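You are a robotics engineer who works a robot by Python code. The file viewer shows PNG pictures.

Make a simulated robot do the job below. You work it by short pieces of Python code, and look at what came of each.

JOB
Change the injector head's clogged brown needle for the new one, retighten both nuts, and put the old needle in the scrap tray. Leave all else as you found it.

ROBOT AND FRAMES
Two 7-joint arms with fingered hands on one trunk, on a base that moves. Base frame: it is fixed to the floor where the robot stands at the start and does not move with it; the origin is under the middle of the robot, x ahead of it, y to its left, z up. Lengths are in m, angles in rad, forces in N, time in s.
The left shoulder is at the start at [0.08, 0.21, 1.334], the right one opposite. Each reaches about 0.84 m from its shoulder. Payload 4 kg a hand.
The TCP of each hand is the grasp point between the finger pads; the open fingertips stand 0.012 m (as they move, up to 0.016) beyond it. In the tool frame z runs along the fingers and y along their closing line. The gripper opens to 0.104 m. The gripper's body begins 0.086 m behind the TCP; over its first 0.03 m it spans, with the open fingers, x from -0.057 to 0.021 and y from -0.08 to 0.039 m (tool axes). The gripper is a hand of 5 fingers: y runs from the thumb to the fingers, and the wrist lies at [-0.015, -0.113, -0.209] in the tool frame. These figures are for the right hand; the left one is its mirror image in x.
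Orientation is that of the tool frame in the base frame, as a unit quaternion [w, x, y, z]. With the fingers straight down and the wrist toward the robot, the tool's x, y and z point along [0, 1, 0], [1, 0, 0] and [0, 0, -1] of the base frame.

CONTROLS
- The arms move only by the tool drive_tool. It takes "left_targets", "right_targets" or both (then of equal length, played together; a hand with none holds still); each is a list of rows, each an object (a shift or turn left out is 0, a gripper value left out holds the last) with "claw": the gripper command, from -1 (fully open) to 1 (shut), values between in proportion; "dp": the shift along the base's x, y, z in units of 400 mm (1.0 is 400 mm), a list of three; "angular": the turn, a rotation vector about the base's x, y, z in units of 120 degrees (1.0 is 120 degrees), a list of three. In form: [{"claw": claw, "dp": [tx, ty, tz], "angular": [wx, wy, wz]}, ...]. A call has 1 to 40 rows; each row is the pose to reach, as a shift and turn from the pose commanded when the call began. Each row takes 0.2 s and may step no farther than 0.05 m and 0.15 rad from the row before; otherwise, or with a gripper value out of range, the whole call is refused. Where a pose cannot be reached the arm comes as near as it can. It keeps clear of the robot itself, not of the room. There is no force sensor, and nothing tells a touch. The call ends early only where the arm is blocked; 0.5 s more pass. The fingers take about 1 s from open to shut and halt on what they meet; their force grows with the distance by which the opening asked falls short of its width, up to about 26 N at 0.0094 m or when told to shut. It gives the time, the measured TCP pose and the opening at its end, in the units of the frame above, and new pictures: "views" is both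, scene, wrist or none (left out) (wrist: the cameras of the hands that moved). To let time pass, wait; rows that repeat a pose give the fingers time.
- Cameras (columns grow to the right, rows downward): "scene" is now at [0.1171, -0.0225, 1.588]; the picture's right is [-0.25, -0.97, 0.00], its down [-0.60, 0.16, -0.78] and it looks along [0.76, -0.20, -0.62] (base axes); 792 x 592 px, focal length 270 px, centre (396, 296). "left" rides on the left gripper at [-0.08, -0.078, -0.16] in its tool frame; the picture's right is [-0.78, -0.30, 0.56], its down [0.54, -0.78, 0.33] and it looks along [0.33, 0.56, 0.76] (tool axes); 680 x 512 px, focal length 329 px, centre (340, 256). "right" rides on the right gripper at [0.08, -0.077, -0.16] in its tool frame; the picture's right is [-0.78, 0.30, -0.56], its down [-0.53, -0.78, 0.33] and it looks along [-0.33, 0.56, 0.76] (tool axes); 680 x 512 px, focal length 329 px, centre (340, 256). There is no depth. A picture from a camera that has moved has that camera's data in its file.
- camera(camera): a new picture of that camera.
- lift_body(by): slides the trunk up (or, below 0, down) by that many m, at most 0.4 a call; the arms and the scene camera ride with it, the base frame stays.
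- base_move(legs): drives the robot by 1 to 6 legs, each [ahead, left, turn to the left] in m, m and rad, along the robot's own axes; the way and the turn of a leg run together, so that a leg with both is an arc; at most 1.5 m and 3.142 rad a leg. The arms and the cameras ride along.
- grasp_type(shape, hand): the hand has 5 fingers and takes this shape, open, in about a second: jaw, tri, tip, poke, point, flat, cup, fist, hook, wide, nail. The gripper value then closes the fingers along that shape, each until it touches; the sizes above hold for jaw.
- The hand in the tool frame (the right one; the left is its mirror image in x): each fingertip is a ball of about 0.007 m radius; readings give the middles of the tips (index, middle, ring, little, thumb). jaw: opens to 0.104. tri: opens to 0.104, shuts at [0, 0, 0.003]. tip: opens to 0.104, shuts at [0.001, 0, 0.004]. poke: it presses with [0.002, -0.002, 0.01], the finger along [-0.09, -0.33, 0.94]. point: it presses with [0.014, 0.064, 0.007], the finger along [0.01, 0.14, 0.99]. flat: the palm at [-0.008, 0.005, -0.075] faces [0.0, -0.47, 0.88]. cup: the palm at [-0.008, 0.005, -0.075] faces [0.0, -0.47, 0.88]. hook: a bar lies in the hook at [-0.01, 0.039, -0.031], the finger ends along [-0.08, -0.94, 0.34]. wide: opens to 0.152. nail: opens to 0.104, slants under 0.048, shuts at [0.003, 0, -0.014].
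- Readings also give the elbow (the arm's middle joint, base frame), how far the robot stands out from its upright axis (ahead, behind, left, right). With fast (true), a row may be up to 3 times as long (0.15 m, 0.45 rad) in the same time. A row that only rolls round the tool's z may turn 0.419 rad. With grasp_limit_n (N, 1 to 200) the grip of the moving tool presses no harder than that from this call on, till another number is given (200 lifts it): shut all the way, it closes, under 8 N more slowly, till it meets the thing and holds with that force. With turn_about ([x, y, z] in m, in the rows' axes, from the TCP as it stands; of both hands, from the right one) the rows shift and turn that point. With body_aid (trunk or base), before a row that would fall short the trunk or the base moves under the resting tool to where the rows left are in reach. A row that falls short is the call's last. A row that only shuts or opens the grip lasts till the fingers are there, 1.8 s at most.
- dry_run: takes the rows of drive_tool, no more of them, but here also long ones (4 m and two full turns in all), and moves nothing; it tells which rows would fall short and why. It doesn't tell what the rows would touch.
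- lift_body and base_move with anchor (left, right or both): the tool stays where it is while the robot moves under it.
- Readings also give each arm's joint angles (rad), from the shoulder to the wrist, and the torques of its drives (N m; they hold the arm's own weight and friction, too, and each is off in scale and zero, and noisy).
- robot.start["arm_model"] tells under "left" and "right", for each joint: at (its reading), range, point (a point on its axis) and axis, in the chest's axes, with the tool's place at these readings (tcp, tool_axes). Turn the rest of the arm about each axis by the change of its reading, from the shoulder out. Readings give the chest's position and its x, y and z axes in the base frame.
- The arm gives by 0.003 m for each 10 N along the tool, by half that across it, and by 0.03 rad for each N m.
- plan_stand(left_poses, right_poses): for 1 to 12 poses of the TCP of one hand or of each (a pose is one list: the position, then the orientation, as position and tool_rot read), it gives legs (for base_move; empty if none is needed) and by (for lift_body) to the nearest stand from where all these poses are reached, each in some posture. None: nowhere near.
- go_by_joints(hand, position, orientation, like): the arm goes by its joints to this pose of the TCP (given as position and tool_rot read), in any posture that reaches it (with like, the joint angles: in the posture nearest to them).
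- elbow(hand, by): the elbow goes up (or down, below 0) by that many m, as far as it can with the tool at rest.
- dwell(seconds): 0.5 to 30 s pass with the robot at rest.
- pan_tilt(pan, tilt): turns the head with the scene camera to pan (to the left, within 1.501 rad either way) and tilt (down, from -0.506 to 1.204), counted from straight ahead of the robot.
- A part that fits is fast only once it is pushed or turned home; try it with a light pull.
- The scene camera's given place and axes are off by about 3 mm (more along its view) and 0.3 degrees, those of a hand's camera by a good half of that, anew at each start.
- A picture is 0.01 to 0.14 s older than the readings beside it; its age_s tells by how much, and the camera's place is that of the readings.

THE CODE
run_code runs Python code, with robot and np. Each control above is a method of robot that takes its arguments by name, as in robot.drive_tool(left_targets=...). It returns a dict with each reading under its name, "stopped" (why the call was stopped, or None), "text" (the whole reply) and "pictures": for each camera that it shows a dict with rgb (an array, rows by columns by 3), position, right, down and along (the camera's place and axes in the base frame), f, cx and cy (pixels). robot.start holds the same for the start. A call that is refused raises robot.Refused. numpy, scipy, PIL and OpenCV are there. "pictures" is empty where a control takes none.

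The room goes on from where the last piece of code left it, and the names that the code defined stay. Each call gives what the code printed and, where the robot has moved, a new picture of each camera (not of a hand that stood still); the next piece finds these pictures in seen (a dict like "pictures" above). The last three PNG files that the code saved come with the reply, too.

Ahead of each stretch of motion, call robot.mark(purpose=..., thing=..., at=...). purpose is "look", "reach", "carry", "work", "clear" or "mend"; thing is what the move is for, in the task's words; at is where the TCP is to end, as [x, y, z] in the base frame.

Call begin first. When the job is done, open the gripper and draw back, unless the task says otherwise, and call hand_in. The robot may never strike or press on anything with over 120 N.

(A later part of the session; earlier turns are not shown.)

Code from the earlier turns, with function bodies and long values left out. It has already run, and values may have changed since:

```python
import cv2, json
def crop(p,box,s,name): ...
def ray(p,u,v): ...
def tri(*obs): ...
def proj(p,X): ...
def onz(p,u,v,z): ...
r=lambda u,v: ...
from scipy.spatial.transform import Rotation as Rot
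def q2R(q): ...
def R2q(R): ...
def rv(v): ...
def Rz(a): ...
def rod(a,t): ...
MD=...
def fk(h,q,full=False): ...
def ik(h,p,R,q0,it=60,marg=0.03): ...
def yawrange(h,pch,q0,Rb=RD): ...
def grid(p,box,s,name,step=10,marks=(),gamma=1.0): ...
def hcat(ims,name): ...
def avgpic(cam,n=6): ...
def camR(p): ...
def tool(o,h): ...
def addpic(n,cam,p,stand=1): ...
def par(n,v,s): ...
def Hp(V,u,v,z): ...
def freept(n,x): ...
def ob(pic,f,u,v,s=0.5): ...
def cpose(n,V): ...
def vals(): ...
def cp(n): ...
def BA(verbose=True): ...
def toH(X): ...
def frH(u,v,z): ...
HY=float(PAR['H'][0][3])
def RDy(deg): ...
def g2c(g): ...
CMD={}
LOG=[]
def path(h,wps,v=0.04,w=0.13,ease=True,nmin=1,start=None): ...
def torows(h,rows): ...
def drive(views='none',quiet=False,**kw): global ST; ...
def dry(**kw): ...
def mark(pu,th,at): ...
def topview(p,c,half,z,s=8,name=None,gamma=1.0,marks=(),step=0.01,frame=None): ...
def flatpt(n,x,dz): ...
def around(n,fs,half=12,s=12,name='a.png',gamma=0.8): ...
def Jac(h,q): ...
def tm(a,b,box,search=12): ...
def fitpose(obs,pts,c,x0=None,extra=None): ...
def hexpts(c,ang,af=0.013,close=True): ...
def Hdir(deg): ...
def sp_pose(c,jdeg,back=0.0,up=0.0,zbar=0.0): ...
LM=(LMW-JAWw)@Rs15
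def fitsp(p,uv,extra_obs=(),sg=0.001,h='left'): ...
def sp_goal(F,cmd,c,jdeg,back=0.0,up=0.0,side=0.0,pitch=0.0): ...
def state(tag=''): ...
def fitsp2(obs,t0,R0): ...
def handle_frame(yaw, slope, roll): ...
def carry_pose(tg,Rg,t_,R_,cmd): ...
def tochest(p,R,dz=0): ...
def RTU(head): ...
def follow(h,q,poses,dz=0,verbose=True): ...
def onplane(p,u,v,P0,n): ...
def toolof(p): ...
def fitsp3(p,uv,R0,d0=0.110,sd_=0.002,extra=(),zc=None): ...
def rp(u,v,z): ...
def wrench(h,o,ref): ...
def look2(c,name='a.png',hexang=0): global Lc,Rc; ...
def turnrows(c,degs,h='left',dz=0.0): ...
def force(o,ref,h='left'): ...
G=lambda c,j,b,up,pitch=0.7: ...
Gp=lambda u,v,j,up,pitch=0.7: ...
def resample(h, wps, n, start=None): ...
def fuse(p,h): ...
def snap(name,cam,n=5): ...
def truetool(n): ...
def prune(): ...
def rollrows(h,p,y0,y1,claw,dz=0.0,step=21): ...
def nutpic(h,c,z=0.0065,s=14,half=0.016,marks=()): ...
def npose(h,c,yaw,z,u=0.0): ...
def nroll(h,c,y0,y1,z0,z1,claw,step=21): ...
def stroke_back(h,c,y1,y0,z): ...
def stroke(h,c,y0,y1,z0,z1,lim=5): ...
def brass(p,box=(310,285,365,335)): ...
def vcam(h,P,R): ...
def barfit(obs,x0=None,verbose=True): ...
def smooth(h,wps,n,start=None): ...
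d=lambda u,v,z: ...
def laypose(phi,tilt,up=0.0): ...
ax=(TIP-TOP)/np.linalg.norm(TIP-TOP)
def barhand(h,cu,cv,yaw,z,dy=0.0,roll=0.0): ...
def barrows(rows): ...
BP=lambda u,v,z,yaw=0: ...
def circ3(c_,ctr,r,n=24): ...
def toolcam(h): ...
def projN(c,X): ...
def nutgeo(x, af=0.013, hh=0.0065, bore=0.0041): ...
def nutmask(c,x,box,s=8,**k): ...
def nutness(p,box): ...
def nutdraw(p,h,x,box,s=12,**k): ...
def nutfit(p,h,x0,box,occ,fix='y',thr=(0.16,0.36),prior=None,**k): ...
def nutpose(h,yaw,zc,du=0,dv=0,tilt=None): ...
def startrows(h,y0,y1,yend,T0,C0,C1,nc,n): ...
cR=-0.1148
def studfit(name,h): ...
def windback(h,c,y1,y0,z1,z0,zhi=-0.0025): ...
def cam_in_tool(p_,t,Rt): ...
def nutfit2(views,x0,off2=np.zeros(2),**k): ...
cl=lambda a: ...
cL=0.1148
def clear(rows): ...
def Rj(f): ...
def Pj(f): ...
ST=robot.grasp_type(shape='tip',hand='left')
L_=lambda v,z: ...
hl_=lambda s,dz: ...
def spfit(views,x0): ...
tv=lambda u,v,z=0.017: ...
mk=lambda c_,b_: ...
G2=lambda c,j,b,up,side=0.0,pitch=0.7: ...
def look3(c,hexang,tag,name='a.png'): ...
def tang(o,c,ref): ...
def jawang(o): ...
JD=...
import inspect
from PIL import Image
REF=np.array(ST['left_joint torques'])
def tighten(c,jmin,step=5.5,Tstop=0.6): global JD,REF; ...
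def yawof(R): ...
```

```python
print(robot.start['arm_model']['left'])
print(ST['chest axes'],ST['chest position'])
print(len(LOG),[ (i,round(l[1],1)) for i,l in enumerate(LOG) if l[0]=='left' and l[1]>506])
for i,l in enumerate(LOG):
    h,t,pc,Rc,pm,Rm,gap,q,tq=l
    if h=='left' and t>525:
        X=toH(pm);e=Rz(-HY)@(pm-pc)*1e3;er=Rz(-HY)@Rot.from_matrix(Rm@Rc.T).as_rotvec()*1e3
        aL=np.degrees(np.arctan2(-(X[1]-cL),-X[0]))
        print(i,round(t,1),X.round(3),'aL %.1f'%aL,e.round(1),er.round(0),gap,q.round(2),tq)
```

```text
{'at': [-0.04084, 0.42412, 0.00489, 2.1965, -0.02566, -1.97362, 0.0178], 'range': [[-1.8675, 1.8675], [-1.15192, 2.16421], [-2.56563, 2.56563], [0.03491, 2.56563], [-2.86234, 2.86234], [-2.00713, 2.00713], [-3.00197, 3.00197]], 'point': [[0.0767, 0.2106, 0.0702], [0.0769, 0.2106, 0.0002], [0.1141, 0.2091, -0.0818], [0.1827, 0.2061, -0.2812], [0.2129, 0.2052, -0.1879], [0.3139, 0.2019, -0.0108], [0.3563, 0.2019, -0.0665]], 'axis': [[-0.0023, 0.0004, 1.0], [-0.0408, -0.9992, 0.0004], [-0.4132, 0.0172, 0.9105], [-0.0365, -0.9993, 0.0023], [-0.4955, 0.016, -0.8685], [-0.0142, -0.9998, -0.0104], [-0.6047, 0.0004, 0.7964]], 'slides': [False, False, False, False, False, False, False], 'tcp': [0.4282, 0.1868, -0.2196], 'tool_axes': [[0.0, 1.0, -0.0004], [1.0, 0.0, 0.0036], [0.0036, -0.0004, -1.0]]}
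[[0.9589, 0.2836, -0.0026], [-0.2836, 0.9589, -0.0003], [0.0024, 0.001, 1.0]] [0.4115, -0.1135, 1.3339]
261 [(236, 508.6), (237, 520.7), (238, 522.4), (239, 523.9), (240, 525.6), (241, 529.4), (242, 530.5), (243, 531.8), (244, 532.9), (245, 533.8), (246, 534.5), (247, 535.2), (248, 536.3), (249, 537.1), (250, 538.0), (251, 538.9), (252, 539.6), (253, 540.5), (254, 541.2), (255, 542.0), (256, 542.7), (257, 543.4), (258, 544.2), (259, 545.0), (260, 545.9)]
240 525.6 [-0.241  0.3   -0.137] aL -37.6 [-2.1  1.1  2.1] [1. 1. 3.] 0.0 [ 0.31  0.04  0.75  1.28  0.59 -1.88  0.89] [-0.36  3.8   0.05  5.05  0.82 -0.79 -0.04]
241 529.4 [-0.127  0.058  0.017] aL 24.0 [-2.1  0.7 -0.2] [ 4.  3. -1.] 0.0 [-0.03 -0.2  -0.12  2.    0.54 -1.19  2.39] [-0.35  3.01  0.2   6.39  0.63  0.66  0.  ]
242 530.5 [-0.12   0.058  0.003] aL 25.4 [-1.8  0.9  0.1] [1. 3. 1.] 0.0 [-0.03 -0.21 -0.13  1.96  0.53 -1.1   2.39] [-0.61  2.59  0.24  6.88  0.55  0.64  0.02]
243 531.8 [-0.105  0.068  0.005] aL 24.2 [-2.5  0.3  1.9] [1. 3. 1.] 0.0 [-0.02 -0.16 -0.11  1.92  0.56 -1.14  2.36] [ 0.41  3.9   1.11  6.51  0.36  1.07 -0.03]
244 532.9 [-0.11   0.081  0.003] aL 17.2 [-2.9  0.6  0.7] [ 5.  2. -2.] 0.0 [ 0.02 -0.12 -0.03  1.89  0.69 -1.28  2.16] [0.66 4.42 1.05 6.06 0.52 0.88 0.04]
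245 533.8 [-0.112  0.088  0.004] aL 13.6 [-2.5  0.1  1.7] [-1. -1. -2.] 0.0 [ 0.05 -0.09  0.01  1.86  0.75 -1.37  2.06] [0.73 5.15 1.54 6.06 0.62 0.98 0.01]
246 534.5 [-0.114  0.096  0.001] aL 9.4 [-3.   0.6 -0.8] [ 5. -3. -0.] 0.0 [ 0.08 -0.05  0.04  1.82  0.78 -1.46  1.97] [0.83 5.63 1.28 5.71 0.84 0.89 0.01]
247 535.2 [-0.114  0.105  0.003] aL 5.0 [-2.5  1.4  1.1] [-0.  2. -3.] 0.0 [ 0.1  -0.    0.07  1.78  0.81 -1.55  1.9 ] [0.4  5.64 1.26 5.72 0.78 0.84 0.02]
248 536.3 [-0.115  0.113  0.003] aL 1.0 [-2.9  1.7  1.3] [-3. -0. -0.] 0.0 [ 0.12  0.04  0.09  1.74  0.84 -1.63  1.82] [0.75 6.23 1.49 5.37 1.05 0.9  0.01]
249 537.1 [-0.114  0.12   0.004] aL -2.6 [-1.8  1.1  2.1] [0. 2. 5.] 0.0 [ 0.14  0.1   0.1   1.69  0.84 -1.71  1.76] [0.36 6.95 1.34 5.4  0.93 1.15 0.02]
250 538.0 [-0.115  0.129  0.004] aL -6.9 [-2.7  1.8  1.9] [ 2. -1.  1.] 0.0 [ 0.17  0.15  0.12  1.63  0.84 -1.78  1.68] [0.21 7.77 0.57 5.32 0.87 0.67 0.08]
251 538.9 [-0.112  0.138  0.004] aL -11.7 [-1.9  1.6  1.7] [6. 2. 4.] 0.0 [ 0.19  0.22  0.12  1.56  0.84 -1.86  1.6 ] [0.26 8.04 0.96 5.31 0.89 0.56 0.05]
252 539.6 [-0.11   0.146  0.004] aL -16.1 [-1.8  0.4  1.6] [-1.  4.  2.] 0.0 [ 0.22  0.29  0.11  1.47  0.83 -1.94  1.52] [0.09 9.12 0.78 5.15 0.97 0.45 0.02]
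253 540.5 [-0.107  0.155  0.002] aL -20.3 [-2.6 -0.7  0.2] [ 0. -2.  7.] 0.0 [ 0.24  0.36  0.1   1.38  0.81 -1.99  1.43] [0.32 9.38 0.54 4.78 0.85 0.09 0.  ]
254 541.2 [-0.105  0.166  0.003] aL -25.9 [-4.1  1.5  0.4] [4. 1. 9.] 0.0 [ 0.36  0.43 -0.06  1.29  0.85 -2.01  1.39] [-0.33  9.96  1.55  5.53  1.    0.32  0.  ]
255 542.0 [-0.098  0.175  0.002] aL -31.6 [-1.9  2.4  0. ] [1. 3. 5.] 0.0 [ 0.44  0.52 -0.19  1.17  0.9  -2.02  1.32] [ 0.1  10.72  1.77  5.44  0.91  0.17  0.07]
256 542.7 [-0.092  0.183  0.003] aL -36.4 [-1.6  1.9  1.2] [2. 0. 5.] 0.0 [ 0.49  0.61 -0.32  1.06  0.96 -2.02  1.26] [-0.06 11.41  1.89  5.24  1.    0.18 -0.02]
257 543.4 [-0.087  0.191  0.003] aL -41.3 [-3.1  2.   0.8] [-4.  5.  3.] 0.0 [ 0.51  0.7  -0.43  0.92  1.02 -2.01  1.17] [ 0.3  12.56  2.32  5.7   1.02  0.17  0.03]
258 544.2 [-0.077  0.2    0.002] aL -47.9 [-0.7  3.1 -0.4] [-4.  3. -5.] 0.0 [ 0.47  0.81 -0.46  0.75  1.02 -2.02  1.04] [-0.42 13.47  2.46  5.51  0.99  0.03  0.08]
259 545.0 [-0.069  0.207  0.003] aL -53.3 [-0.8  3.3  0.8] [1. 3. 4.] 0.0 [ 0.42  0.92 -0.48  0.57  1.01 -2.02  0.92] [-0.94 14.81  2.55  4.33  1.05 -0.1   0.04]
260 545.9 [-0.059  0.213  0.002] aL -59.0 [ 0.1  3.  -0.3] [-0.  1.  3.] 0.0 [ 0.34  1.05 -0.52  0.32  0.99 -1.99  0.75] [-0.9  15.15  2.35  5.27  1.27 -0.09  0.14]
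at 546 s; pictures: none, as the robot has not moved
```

```python
def greg(q,h='left'):
    m=MD[h];R=np.eye(3);t=np.zeros(3);pts=[];axs=[];Rs=[]
    for i in range(7):
        pts.append(R@m['pt'][i]+t);axs.append(R@m['ax'][i])
        Ri=rod(m['ax'][i],q[i]-m['at'][i]);t=t+R@(m['pt'][i]-Ri@m['pt'][i]);R=R@Ri;Rs.append(R.copy())
    A=np.zeros((7,21));g=np.array([0,0,9.81])
    for j in range(7):
        for k in range(j,7):
            for a in range(3): A[j,3*k+a]=axs[j]@np.cross(Rs[k][:,a],g)
    return A
LL=[(i,l) for i,l in enumerate(LOG) if l[0]=='left']
excl=set([4,5,7,8,9,10,20,23,24,39,40,41,44,45,46,47,48,49,50,52]+list(range(243,261)))
rows=[];
for k,(i,l) in enumerate(LL):
    if k==0: continue
    dq=l[7]-LL[k-1][1][7]
    rows.append((i,greg(l[7]),np.tanh(dq/0.01),l[8],l[7],l))
tr=[r for r in rows if r[0] not in excl]
sc=np.ones(7);W=1/np.array([.3,.4,.3,.35,.08,.08,.04]);wts=np.ones((len(tr),7))
for it in range(12):
    A=[];b=[]
    for r,w_ in zip(tr,wts):
        M=np.c_[r[1]*sc[:,None],np.eye(7),np.diag(r[2])];A.append(M*(W*w_)[:,None]);b.append(r[3]*W*w_)
    A=np.vstack(A);b=np.concatenate(b);x=np.linalg.solve(A.T@A+1e-2*np.eye(35),A.T@b)
    G=np.array([r[1]@x[:21] for r in tr]);Y=np.array([r[3]-x[21:28]-r[2]*x[28:] for r in tr])
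    for j in (2,3,4,5): sc[j]=(np.sum(wts[:,j]**2*G[:,j]*Y[:,j])*W[j]**2+400)/(np.sum(wts[:,j]**2*G[:,j]**2)*W[j]**2+400)
    res=Y-G*sc;wts=1/np.sqrt(1+(res*W/1.5)**2)
print('scale',sc.round(3),'off',x[21:28].round(2),'fric',x[28:].round(2),'mad',(1.48*np.median(abs(res),0)).round(3),len(tr))
GX,GS=x.copy(),sc.copy();GSD=1.48*np.median(abs(res),0)
def resid(q,tq,sg): return tq-(greg(q)@GX[:21])*GS-GX[21:28]-sg*GX[28:]
def loadF(q,rs):
    J=Jac('left',q)[:3];w=1/GSD;F=np.linalg.lstsq((J*w).T,rs*w,rcond=None)[0];C=np.linalg.inv((J*w)@(J*w).T)
    return Rz(-HY)@F,Rz(-HY)@C@Rz(HY)
for r in rows:
    if r[0] in list(range(37,51))+list(range(240,261)):
        rs=resid(r[4],r[3],r[2]);F,C=loadF(r[4],rs);X=toH(r[5][4]);c=cR if 42<=r[0]<=50 else cL;rr=X[:2]-[0,c];tn=np.array([-rr[1],rr[0],0])
        print(r[0],rs.round(2),'F',F.round(1),'T %.2f +- %.2f'%(tn@F,np.sqrt(tn@C@tn)))
```

```text
scale [1.    1.    1.018 1.005 1.012 0.976 1.   ] off [-0.24 -0.84  0.38 -0.26 -0.14 -0.02 -0.03] fric [-0.03  0.04  0.   -0.08 -0.   -0.01  0.  ] mad [0.383 0.572 0.242 0.373 0.106 0.122 0.048] 120
37 [ 0.12 -0.44 -0.05 -0.33 -0.01  0.05 -0.07] F [-0.1 -0.2 -0.3] T 0.03 +- 0.08
38 [ 0.1   0.47  0.31 -0.03  0.16  0.57  0.  ] F [ 2.1 -0.3  0.5] T -0.03 +- 0.07
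39 [-0.44  0.8   0.09 -0.08  0.08  0.35  0.04] F [ 1.8 -0.9 -0.1] T 0.08 +- 0.07
40 [0.17 0.8  0.25 0.15 0.07 0.14 0.06] F [0.6 0.4 0.6] T -0.05 +- 0.08
41 [ 0.84  0.98  1.03  0.28 -0.32  0.78  0.11] F [ 3.4  1.2 -0. ] T -0.03 +- 0.10
42 [ 0.7   1.79  1.21  0.05 -0.44  0.98  0.14] F [ 4.8 -1.3 -0.5] T 0.05 +- 0.11
43 [ 0.3  -0.74 -0.09  0.1  -0.04 -0.    0.04] F [ 0.   0.2 -0.2] T -0.02 +- 0.10
44 [ 0.08  0.41  0.14  0.23 -0.05  0.21  0.05] F [ 1.  -0.5  0. ] T 0.02 +- 0.09
45 [ 0.61  0.95  1.15  0.39 -0.16  0.52  0.05] F [2.1 0.8 1. ] T -0.12 +- 0.10
46 [ 0.62  1.32  0.19 -0.07 -0.02  0.33 -0.02] F [ 1.4 -0.7  0.3] T 0.06 +- 0.10
47 [ 0.5  -0.06  0.59  0.51 -0.06  0.15  0.03] F [0.1 1.6 1.2] T -0.19 +- 0.11
48 [ 0.18  0.1   0.42 -0.14 -0.05  0.1  -0.07] F [0.3 0.4 0.3] T -0.05 +- 0.12
49 [ 0.53  0.49  0.83  0.56 -0.09  0.24  0.06] F [0.5 1.7 1.4] T -0.18 +- 0.14
50 [ 1.01  1.13  0.88 -0.18 -0.28  0.21 -0.02] F [ 2.3 -0.1 -0.2] T 0.07 +- 0.16
240 [-0.05  0.05 -0.21  0.34  0.11 -0.15 -0.01] F [-0.  -0.4  0.8] T 0.09 +- 0.15
241 [-0.02  0.23  0.1   0.33 -0.01  0.02  0.03] F [-0.3  0.5  0.6] T -0.09 +- 0.16
242 [-0.25 -0.14  0.17  0.53 -0.07 -0.01  0.06] F [-0.9  1.   0.8] T -0.17 +- 0.16
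243 [ 0.79  0.48  0.94  0.21 -0.29  0.41  0.01] F [1.3 1.6 0.4] T -0.11 +- 0.13
244 [ 1.04  0.69  0.79 -0.06 -0.27  0.37  0.08] F [ 1.6  1.5 -0.1] T -0.11 +- 0.11
245 [ 1.11  1.09  1.23  0.06 -0.24  0.55  0.05] F [1.6 2.3 0.7] T -0.22 +- 0.10
246 [ 1.21  1.21  0.93 -0.16 -0.07  0.54  0.05] F [1.7 1.7 0.8] T -0.16 +- 0.09
247 [ 0.78  0.77  0.88 -0.02 -0.16  0.56  0.06] F [2.  1.5 0.3] T -0.15 +- 0.08
248 [ 1.13  0.9   1.08 -0.26  0.09  0.69  0.05] F [2.1 1.8 1.3] T -0.20 +- 0.08
249 [ 0.73  1.07  0.91 -0.12 -0.03  1.    0.06] F [3.8 0.8 0.4] T -0.11 +- 0.08
250 [ 0.58  1.36  0.12 -0.1  -0.09  0.59  0.12] F [ 2.8 -0.1 -0.4] T -0.02 +- 0.07
251 [ 0.63  0.95  0.49 -0.02 -0.05  0.56  0.09] F [2.3 0.8 0.2] T -0.14 +- 0.07
252 [ 0.46  1.26  0.28 -0.09  0.05  0.53  0.06] F [2.2 0.3 0.4] T -0.10 +- 0.07
253 [ 0.69  0.79 -0.01 -0.39 -0.03  0.25  0.04] F [ 1.1  0.4 -0.1] T -0.09 +- 0.07
254 [0.03 0.75 0.66 0.38 0.13 0.53 0.04] F [2.2 0.4 0.9] T -0.16 +- 0.07
255 [0.45 0.78 0.5  0.33 0.06 0.45 0.11] F [2.2 0.7 0.6] T -0.20 +- 0.07
256 [0.29 0.74 0.22 0.2  0.16 0.52 0.02] F [ 2.1 -0.2  0.5] T -0.13 +- 0.07
257 [0.65 1.08 0.33 0.77 0.2  0.61 0.07] F [2.9 0.3 1. ] T -0.25 +- 0.07
258 [-0.12  1.01  0.44  0.71  0.23  0.55  0.12] F [ 2.9 -0.5  0.6] T -0.21 +- 0.08
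259 [-0.64  1.49  0.63 -0.31  0.35  0.54  0.08] F [ 2.8 -1.1  0.6] T -0.18 +- 0.08
260 [-0.59  0.89  0.8   0.91  0.67  0.68  0.18] F [ 4.  -2.2  0.7] T -0.26 +- 0.08
at 546 s; pictures: none, as the robot has not moved
```

```python
p0,R0,cl=CMD['left']
print(toH(p0),toH(G2(cL,JD,-0.0003,-0.0008,side=-0.0008)[0]))
pb=p0-0.019*Hdir(JD)
mark('work','left nut',pb)
rows=smooth('left',[(pb,R0,1.0)],4)
dry(left=rows)
o=drive(left=rows)
q=np.array(o['left_joint angles']);rs=resid(q,np.array(o['left_joint torques']),np.zeros(7));print(rs.round(2),loadF(q,rs)[0])
look3(cL,JD,'106')
```

```text
[-0.0594  0.2103  0.0021] [-0.0594  0.2103  0.0021]
every row is in reach
left fingertips at the last pose, as now bent (base frame): [[0.809, 0.204, 0.98], [0.826, 0.265, 0.992], [0.813, 0.278, 0.994], [0.804, 0.288, 0.997], [0.808, 0.205, 0.993]]
left t 547.3 H [-0.072   0.2247  0.0033] err mm [0.4 0.5 1.1] rot mrad [-0.  1.  3.] gap 0.0 q [ 0.42  1.   -0.64  0.45  1.1  -2.02  0.79]
[ 0.19 -0.03  0.32  0.22 -0.08 -0.09  0.02] [0.1793 0.6408 0.4653]
at 547 s; pictures: scene, left, a.png
```

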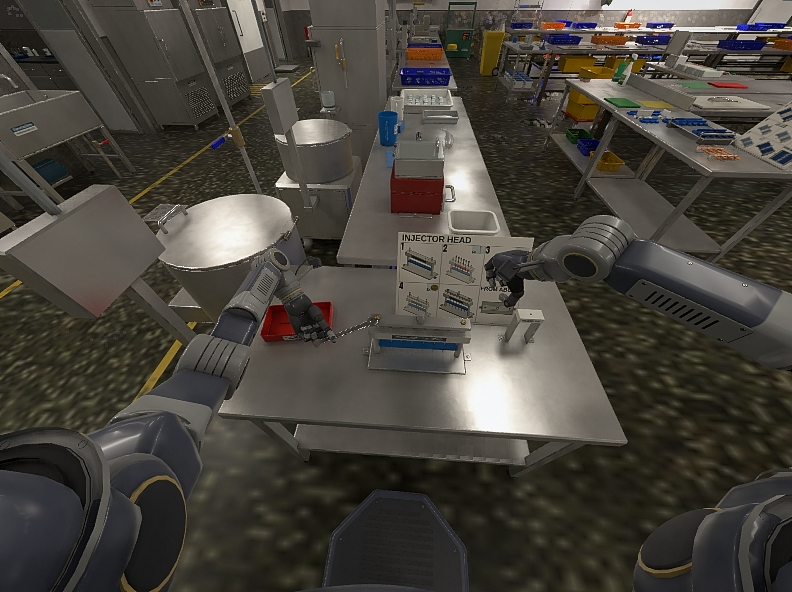

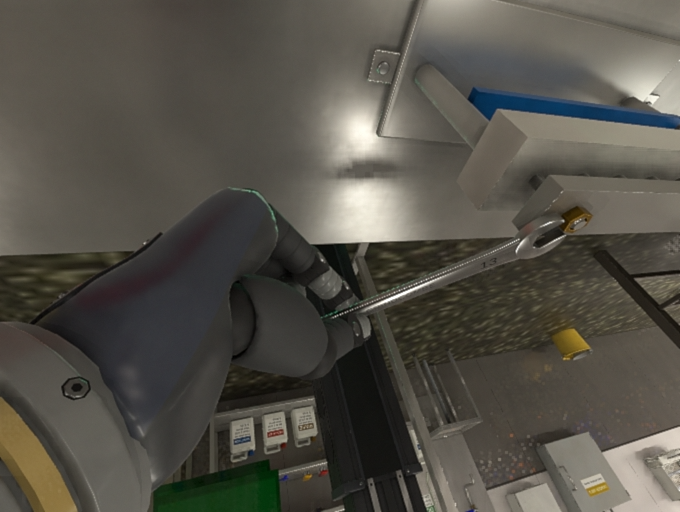

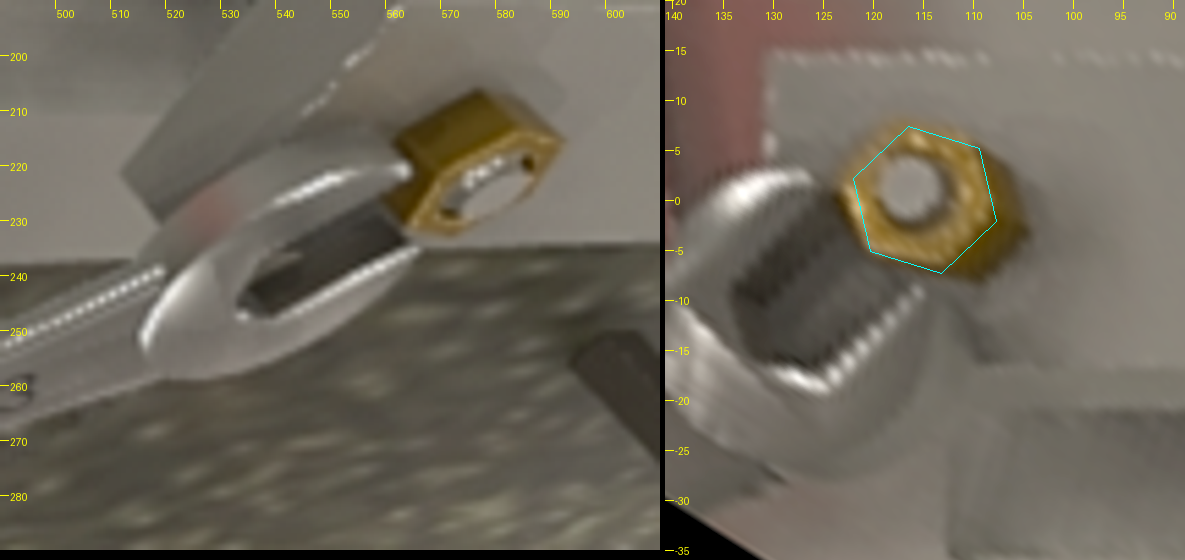

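```python
ims=[]
snap('L106b','left',12)
for n in ['L16','L17','L19','L20','L36','L37','L100','L101','L106b']:
    p=cp(n)
    for c in (cL,cR):
        X=frH(0,c,0.004);d=X-p['position']
        if np.linalg.norm(d)<0.29 and d@p['along']>0.05:
            x=proj(p,X)
            if 15<x[0]<665 and 15<x[1]<500:
                print(n,c,x.round(0),'dist',np.linalg.norm(d).round(3),'elev',np.degrees(np.arcsin(-d[2]/np.linalg.norm(d))).round(0))
                im=grid(p,(x[0]-25,x[1]-25,x[0]+25,x[1]+25),7.5,None,10,gamma=0.7)
                from PIL import ImageDraw
                ImageDraw.Draw(im).text((100,350),n+' %.2f'%c,fill=(255,0,0));ims.append(im)
hcat(ims[:4],'a.png');hcat(ims[4:8],'b.png')
if ims[8:]: hcat(ims[8:],'c.png')
```

```text
L16 0.1148 [574. 177.] dist 0.2 elev 60.0
L17 0.1148 [546. 178.] dist 0.197 elev 55.0
L19 0.1148 [556. 184.] dist 0.195 elev 57.0
L20 0.1148 [527. 224.] dist 0.191 elev 66.0
L36 0.1148 [548. 175.] dist 0.23 elev 31.0
L37 0.1148 [573. 220.] dist 0.215 elev 26.0
L100 0.1148 [577. 224.] dist 0.215 elev 25.0
L101 0.1148 [542. 236.] dist 0.209 elev 26.0
L106b 0.1148 [575. 222.] dist 0.213 elev 25.0
at 547 s; pictures: a.png, b.png, c.png
```

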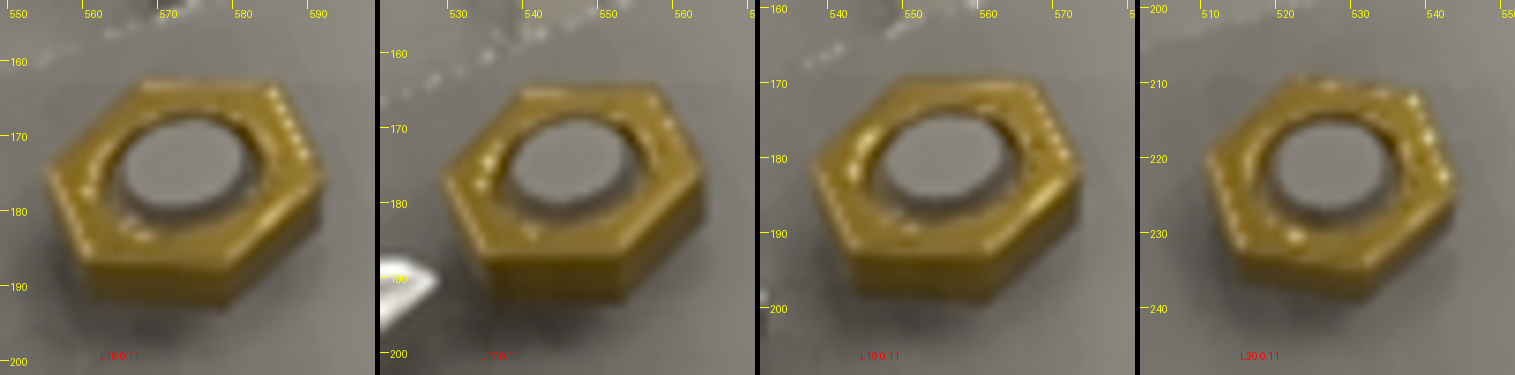

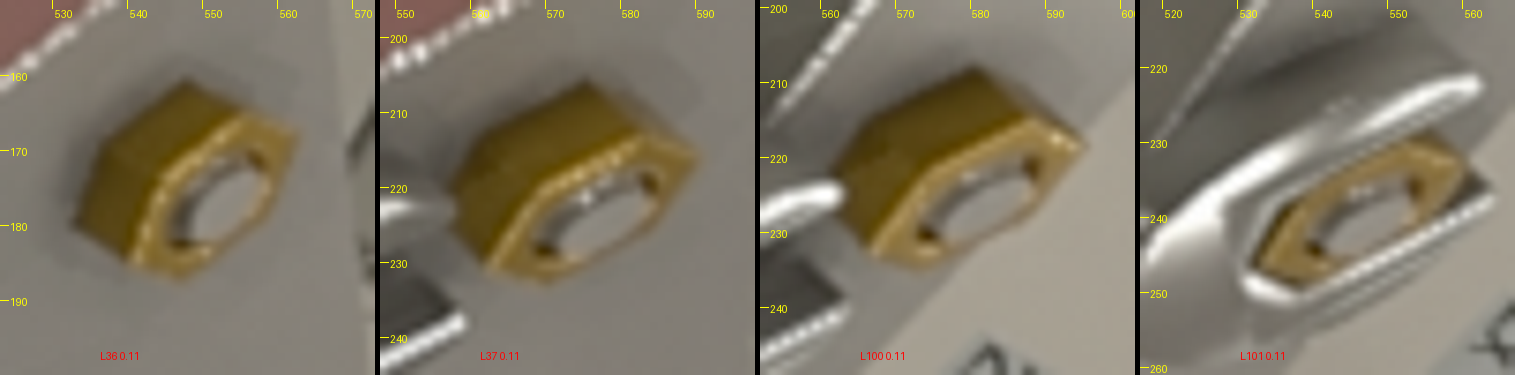

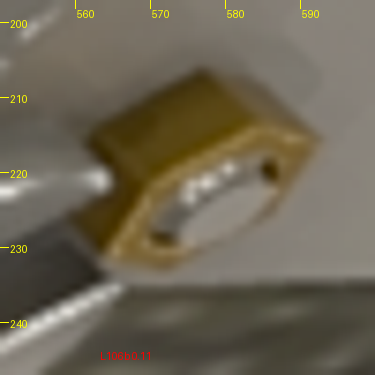

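```python
ims=[];crops={}
for n in ['L37','L100','L106b']:
    p=cp(n);a=p['rgb'].astype(float)
    x=proj(p,frH(0,cL,0.0045));x0,y0=int(x[0])-21,int(x[1])-20
    c=cv2.resize(a[y0:y0+40,x0:x0+42],None,fx=12,fy=12,interpolation=cv2.INTER_CUBIC);crops[n]=(c,x0,y0)
    ims.append(grid(p,(x0,y0,x0+42,y0+40),12,None,5,gamma=0.6))
hcat(ims,'a.png')
ims=[]
for n in crops:
    c,x0,y0=crops[n];ch=(c[...,0]-c[...,2])/(c.sum(-1)/3+10)
    ims.append(Image.fromarray(np.clip(ch*200,0,255).astype(np.uint8)).convert('RGB'))
hcat(ims,'b.png')
```

```text
at 547 s; pictures: a.png, b.png
```

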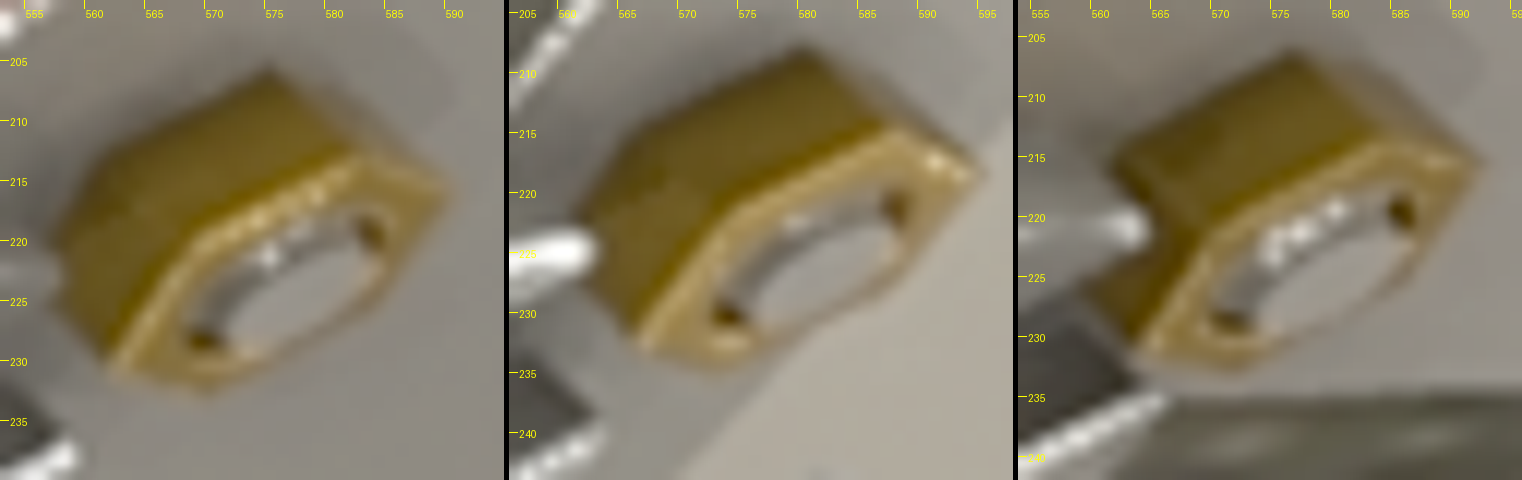

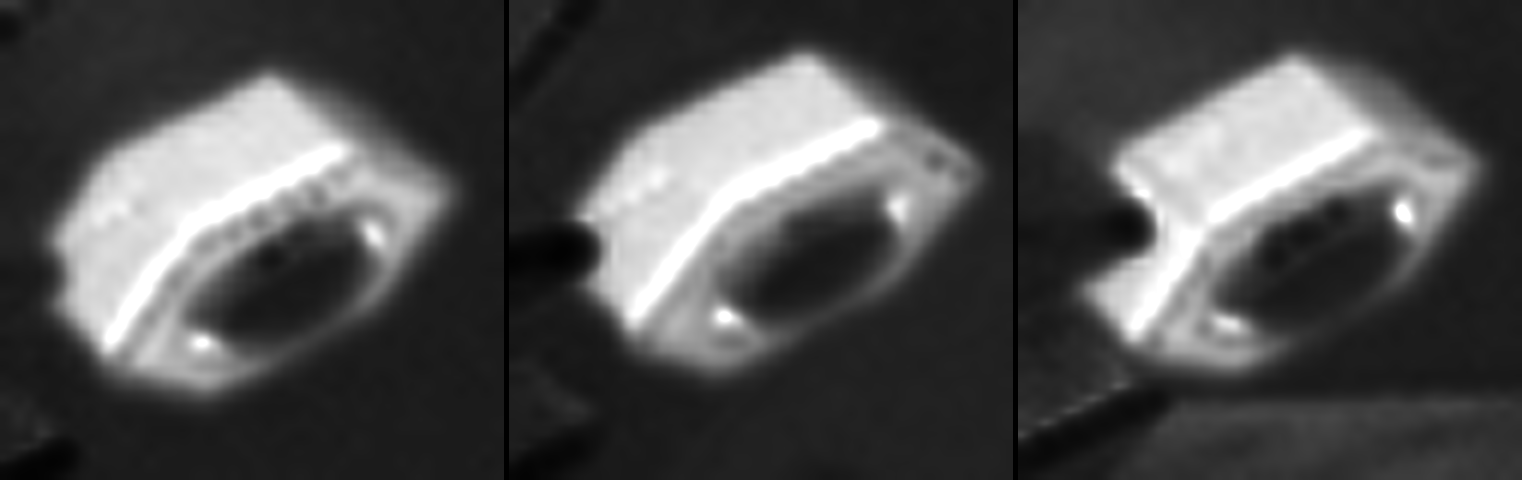

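```python
from scipy.ndimage import map_coordinates
import matplotlib;matplotlib.use('Agg');import matplotlib.pyplot as plt
fig,ax=plt.subplots(2,1,figsize=(11,9))
cen={'L37':(279,286),'L100':(303,260),'L106b':(295,254)}
for n in crops:
    p=cp(n);c,x0,y0=crops[n]
    X=frH(0,cL,0.0065);vz=(proj(p,X+[0,0,0.001])-proj(p,X))*12
    d=X-p['position'];hd=np.r_[d[:2],0]/np.linalg.norm(d[:2]);sd=np.cross([0,0,1],hd)
    vh=(proj(p,X+0.001*hd)-proj(p,X))*12;vs=(proj(p,X+0.001*sd)-proj(p,X))*12
    print(n,'per mm: z',vz.round(1),'away',vh.round(1),'side',vs.round(1))
    s=np.linspace(-11,6,341);ch=c[...,0]-c[...,2];lum=c.mean(-1)
    P_=np.array(cen[n])[None,None]+s[:,None,None]*vz+np.linspace(-0.7,0.7,9)[None,:,None]*vs
    ax[0].plot(s,map_coordinates(ch,[P_[...,1],P_[...,0]],order=1).mean(1),label=n)
    ax[1].plot(s,map_coordinates(lum,[P_[...,1],P_[...,0]],order=1).mean(1),label=n)
for a in ax:a.grid();a.legend();a.set_xticks(range(-11,7))
plt.savefig('a.png',dpi=100)
```

```text
Traceback (most recent call last):
  File "code215", line 2, in <module>
    import matplotlib;matplotlib.use('Agg');import matplotlib.pyplot as plt
    ^^^^^^^^^^^^^^^^^
ModuleNotFoundError: No module named 'matplotlib'
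at 547 s; pictures: none, as the robot has not moved
```

```python
from PIL import ImageDraw
cen={'L37':(279,286),'L100':(303,260),'L106b':(295,254)}
im=Image.new('RGB',(1200,900),'white');dr=ImageDraw.Draw(im);cols={'L37':'blue','L100':'green','L106b':'red'}
for k in range(-11,7):
    dr.line([((k+11)*70,0),((k+11)*70,900)],fill=(210,210,210));dr.text(((k+11)*70+2,2),str(k),fill='black')
PROF={}
for n in crops:
    p=cp(n);c,x0,y0=crops[n]
    X=frH(0,cL,0.0065);vz=(proj(p,X+[0,0,0.001])-proj(p,X))*12
    d=X-p['position'];hd=np.r_[d[:2],0]/np.linalg.norm(d[:2]);sd=np.cross([0,0,1],hd)
    vh=(proj(p,X+0.001*hd)-proj(p,X))*12;vs=(proj(p,X+0.001*sd)-proj(p,X))*12
    print(n,'per mm: z',vz.round(1),'away',vh.round(1),'side',vs.round(1))
    s=np.linspace(-11,6,341);ch=c[...,0]-c[...,2];lum=c.mean(-1)
    P_=np.array(cen[n])[None,None]+s[:,None,None]*vz+np.linspace(-0.7,0.7,9)[None,:,None]*vs
    a=map_coordinates(ch,[P_[...,1],P_[...,0]],order=1).mean(1);b=map_coordinates(lum,[P_[...,1],P_[...,0]],order=1).mean(1);PROF[n]=(s,a,b)
    dr.line([((x+11)*70,430-y*4.5) for x,y in zip(s,a)],fill=cols[n],width=2);dr.line([((x+11)*70,890-y*2.8) for x,y in zip(s,b)],fill=cols[n],width=2)
im.save('a.png')
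```

```text
L37 per mm: z [15.5 15.7] away [7.4 7.5] side [ 22.3 -15.1]
L100 per mm: z [15.7 16.1] away [7.  7.2] side [ 22.7 -14.9]
L106b per mm: z [15.8 16.2] away [7.  7.2] side [ 22.8 -15. ]
at 547 s; pictures: a.png
```

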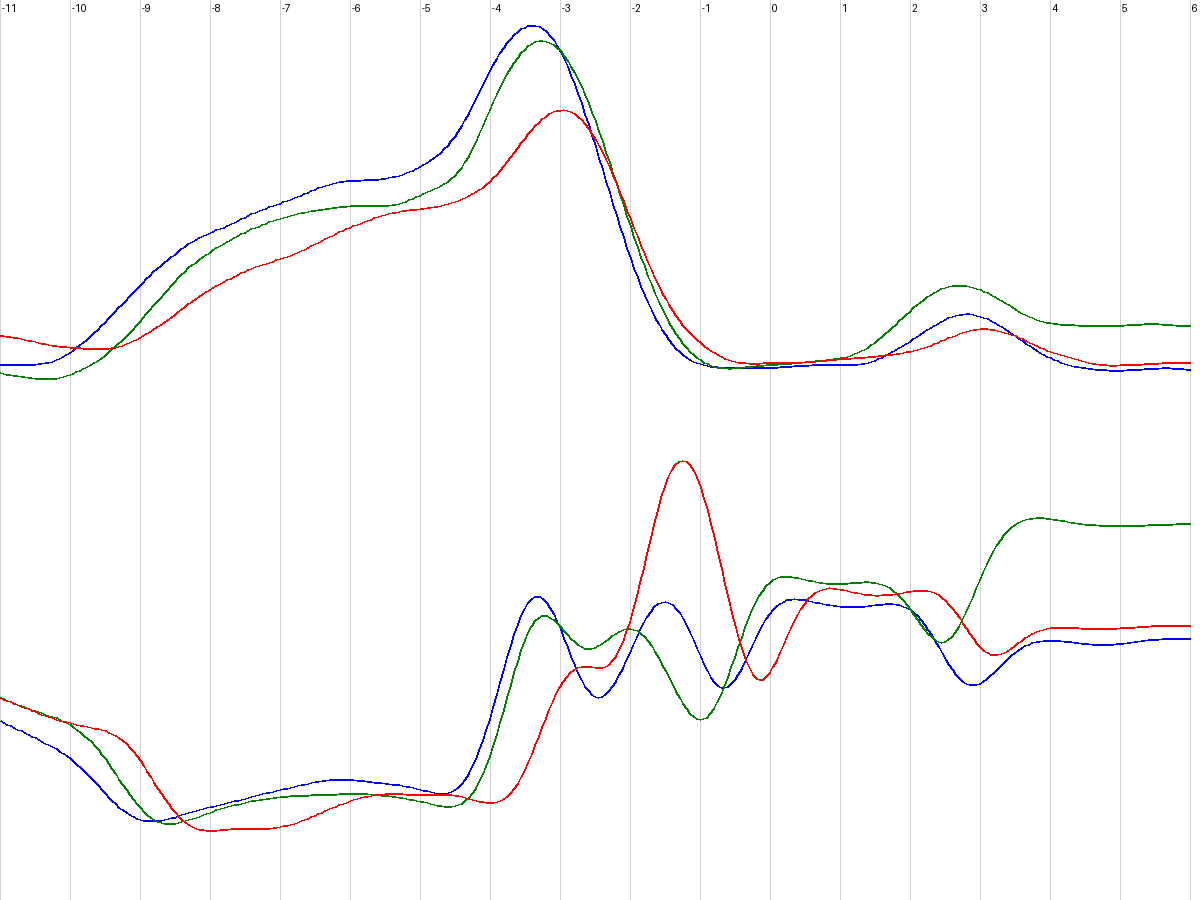

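```python
cl_={'L37':[(108,372),(190,240),(358,152),(455,195)],'L100':[(131,348),(212,208),(382,125),(478,172)],'L106b':[(120,345),(190,230),(368,135),(473,163)]}
for n in cl_:
    p=cp(n);c,x0,y0=crops[n]
    z=frH(0,0,0.0062)[2]
    X=np.array([toH(onz(p,(x0+a/12,y0+b/12),z)) for a,b in cl_[n]])[:,:2]
    an=[np.degrees(np.arctan2(*(X[j]-X[i])[::-1]))%60 for i,j in((0,3),(1,2),(0,1),(2,3))]
    print(n,np.round(an,1),'len',np.linalg.norm(X[3]-X[0]).round(4),'c',((X[0]+X[3])/2).round(4))
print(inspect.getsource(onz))
p=cp('R106')
hcat([topview(p,(0.001,cL+0.001),(0.013,0.013),0.006,16,None,0.7,marks=[hexpts((0.001,cL+0.001),a)],step=0.005) for a in (11,16,21)],'a.png')
```

```text
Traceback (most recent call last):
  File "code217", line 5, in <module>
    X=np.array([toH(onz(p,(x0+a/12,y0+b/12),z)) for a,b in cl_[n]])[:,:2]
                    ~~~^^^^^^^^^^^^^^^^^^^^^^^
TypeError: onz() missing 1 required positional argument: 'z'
at 547 s; pictures: none, as the robot has not moved
```

```python
for n in cl_:
    p=cp(n);c,x0,y0=crops[n]
    z=frH(0,0,0.0062)[2]
    X=np.array([toH(onz(p,x0+a/12,y0+b/12,z)) for a,b in cl_[n]])[:,:2]
    an=[np.degrees(np.arctan2(*(X[j]-X[i])[::-1]))%60 for i,j in((0,3),(1,2),(0,1),(2,3))]
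    print(n,np.round(an,1),'len',np.linalg.norm(X[3]-X[0]).round(4),'c',((X[0]+X[3])/2).round(4))
p=cp('R106')
hcat([topview(p,(0.001,cL+0.001),(0.013,0.013),0.006,16,None,0.7,marks=[hexpts((0.001,cL+0.001),a)],step=0.005) for a in (11,16,21)],'a.png')
```

```text
L37 [59.1 59.8  1.9 57.5] len 0.0149 c [0.     0.1135]
L100 [38.3 35.2 45.5 35.2] len 0.0146 c [0.0004 0.1153]
L106b [15.9 17.3 20.7 18.3] len 0.0147 c [0.0013 0.1157]
at 547 s; pictures: a.png
```

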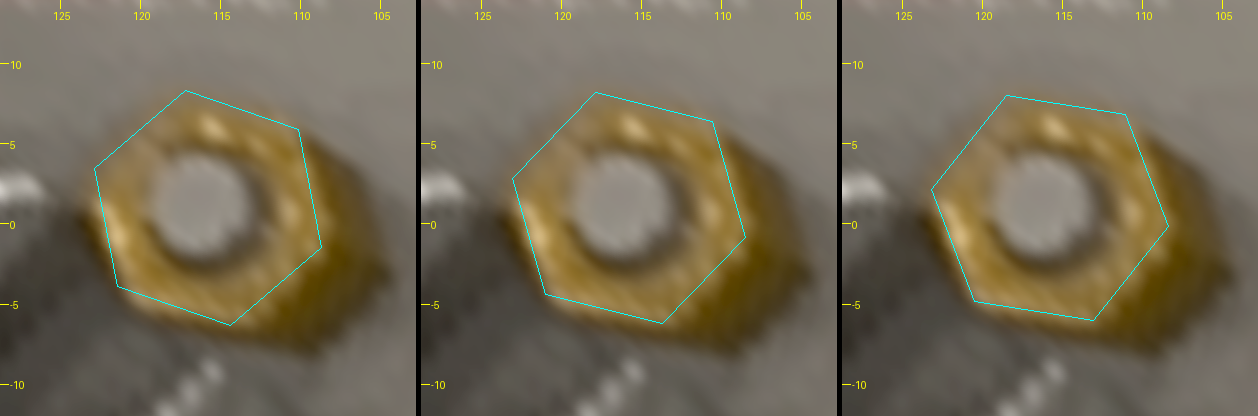

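```python
print(LM)
hcat([grid(cp(n),(505,195,605,280),7,None,10,gamma=0.7) for n in ('L100','L106b')],'a.png')
hcat([grid(cp(n),(300,270,420,360),6,None,10,gamma=0.7) for n in ('L100','L106b')],'b.png')
hcat([topview(cp(n),(-0.005,cL),(0.028,0.028),0.005,10,None,0.7,step=0.005) for n in ('R100','R106')],'c.png')
```

```text
[[ 0.01    0.0074  0.0047]
 [ 0.0102 -0.007   0.0047]
 [-0.0357  0.0057  0.0045]
 [-0.004   0.0065  0.0055]
 [-0.0041 -0.007   0.0055]
 [-0.013   0.0098  0.0045]
 [-0.015  -0.009   0.0038]]
at 547 s; pictures: a.png, b.png, c.png
```

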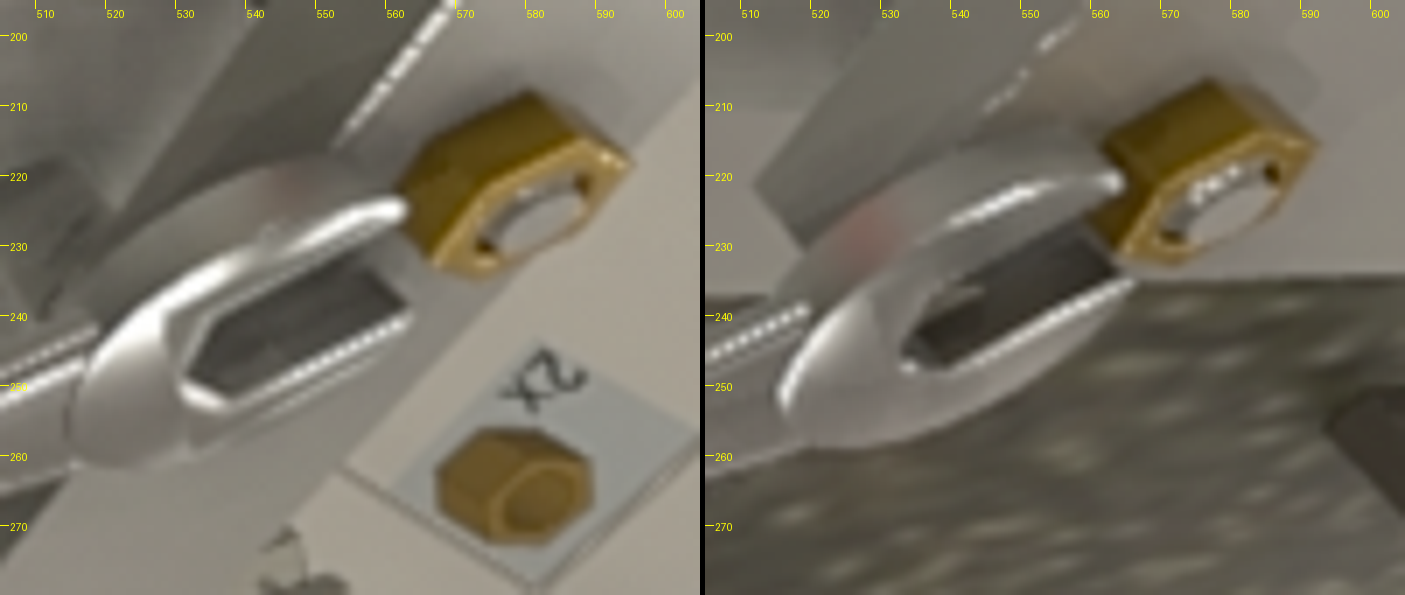

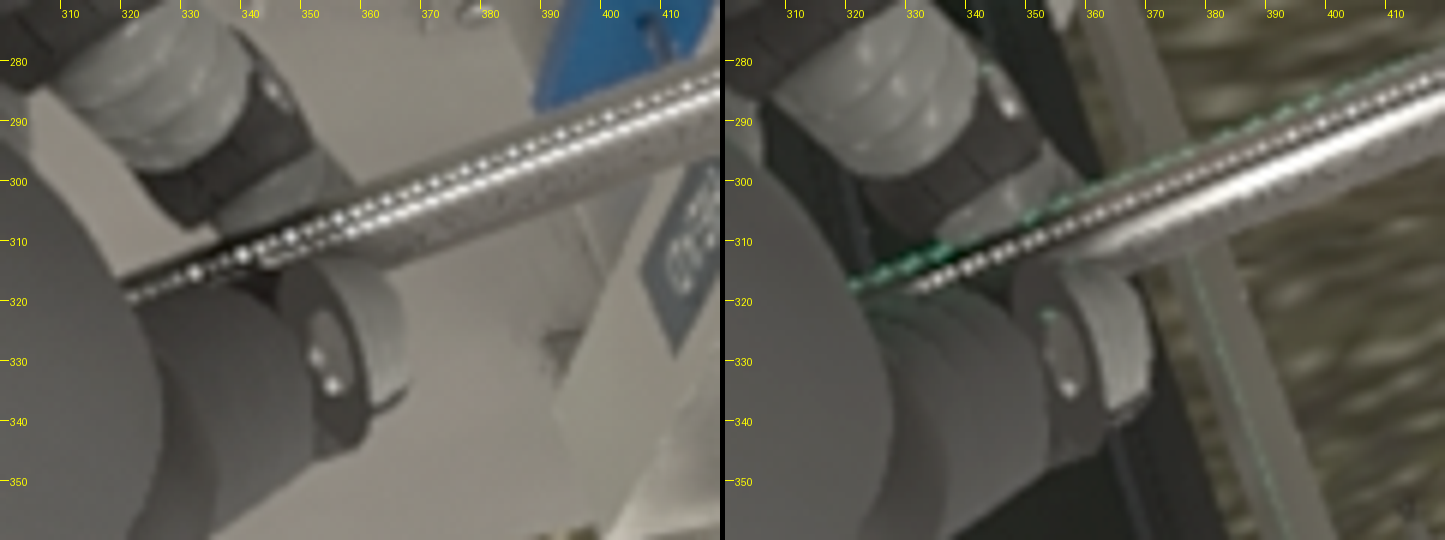

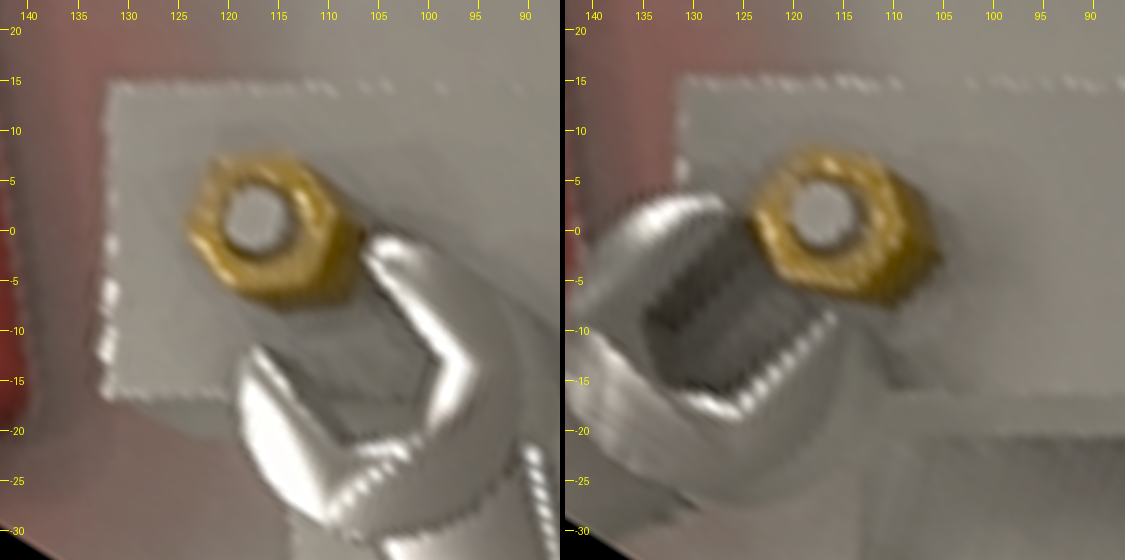

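```python
JN=17.0
wps=[(*G2(cL,j,b,up,side=-0.0008),1.0) for j,b,up in [(-42,0.022,0.0005),(-30,0.0235,0.001),(-15,0.0235,0.001),(0,0.0235,0.001),(11,0.022,0.0005),(JN,0.0195,0.0)]]
rows=smooth('left',wps,12)
dry(left=rows)
mark('work','left nut',rows[-1][0])
o=drive(left=rows);JD=JN
pl=snap('L107','left',5);pr=snap('R107','right',5)
hcat([grid(cp(n),(505,195,605,280),7,None,10,gamma=0.7) for n in ('L100','L107')],'a.png')
topview(cp('R107'),(-0.005,cL),(0.028,0.028),0.005,12,'b.png',0.7,step=0.005,marks=[hexpts((0.001,cL+0.0015),17)])
```

```text
every row is in reach
left fingertips at the last pose, as now bent (base frame): [[0.794, 0.069, 0.982], [0.747, 0.11, 0.992], [0.729, 0.104, 0.995], [0.717, 0.1, 0.998], [0.794, 0.069, 0.994]]
left t 550.0 H [-0.1328  0.098   0.0021] err mm [-2.   0.6 -0.9] rot mrad [-4.  1.  7.] gap 0.0 q [ 1.04 -0.11 -0.82  1.84  0.75 -1.59  1.84]
at 550 s; pictures: scene, left, a.png, b.png
```

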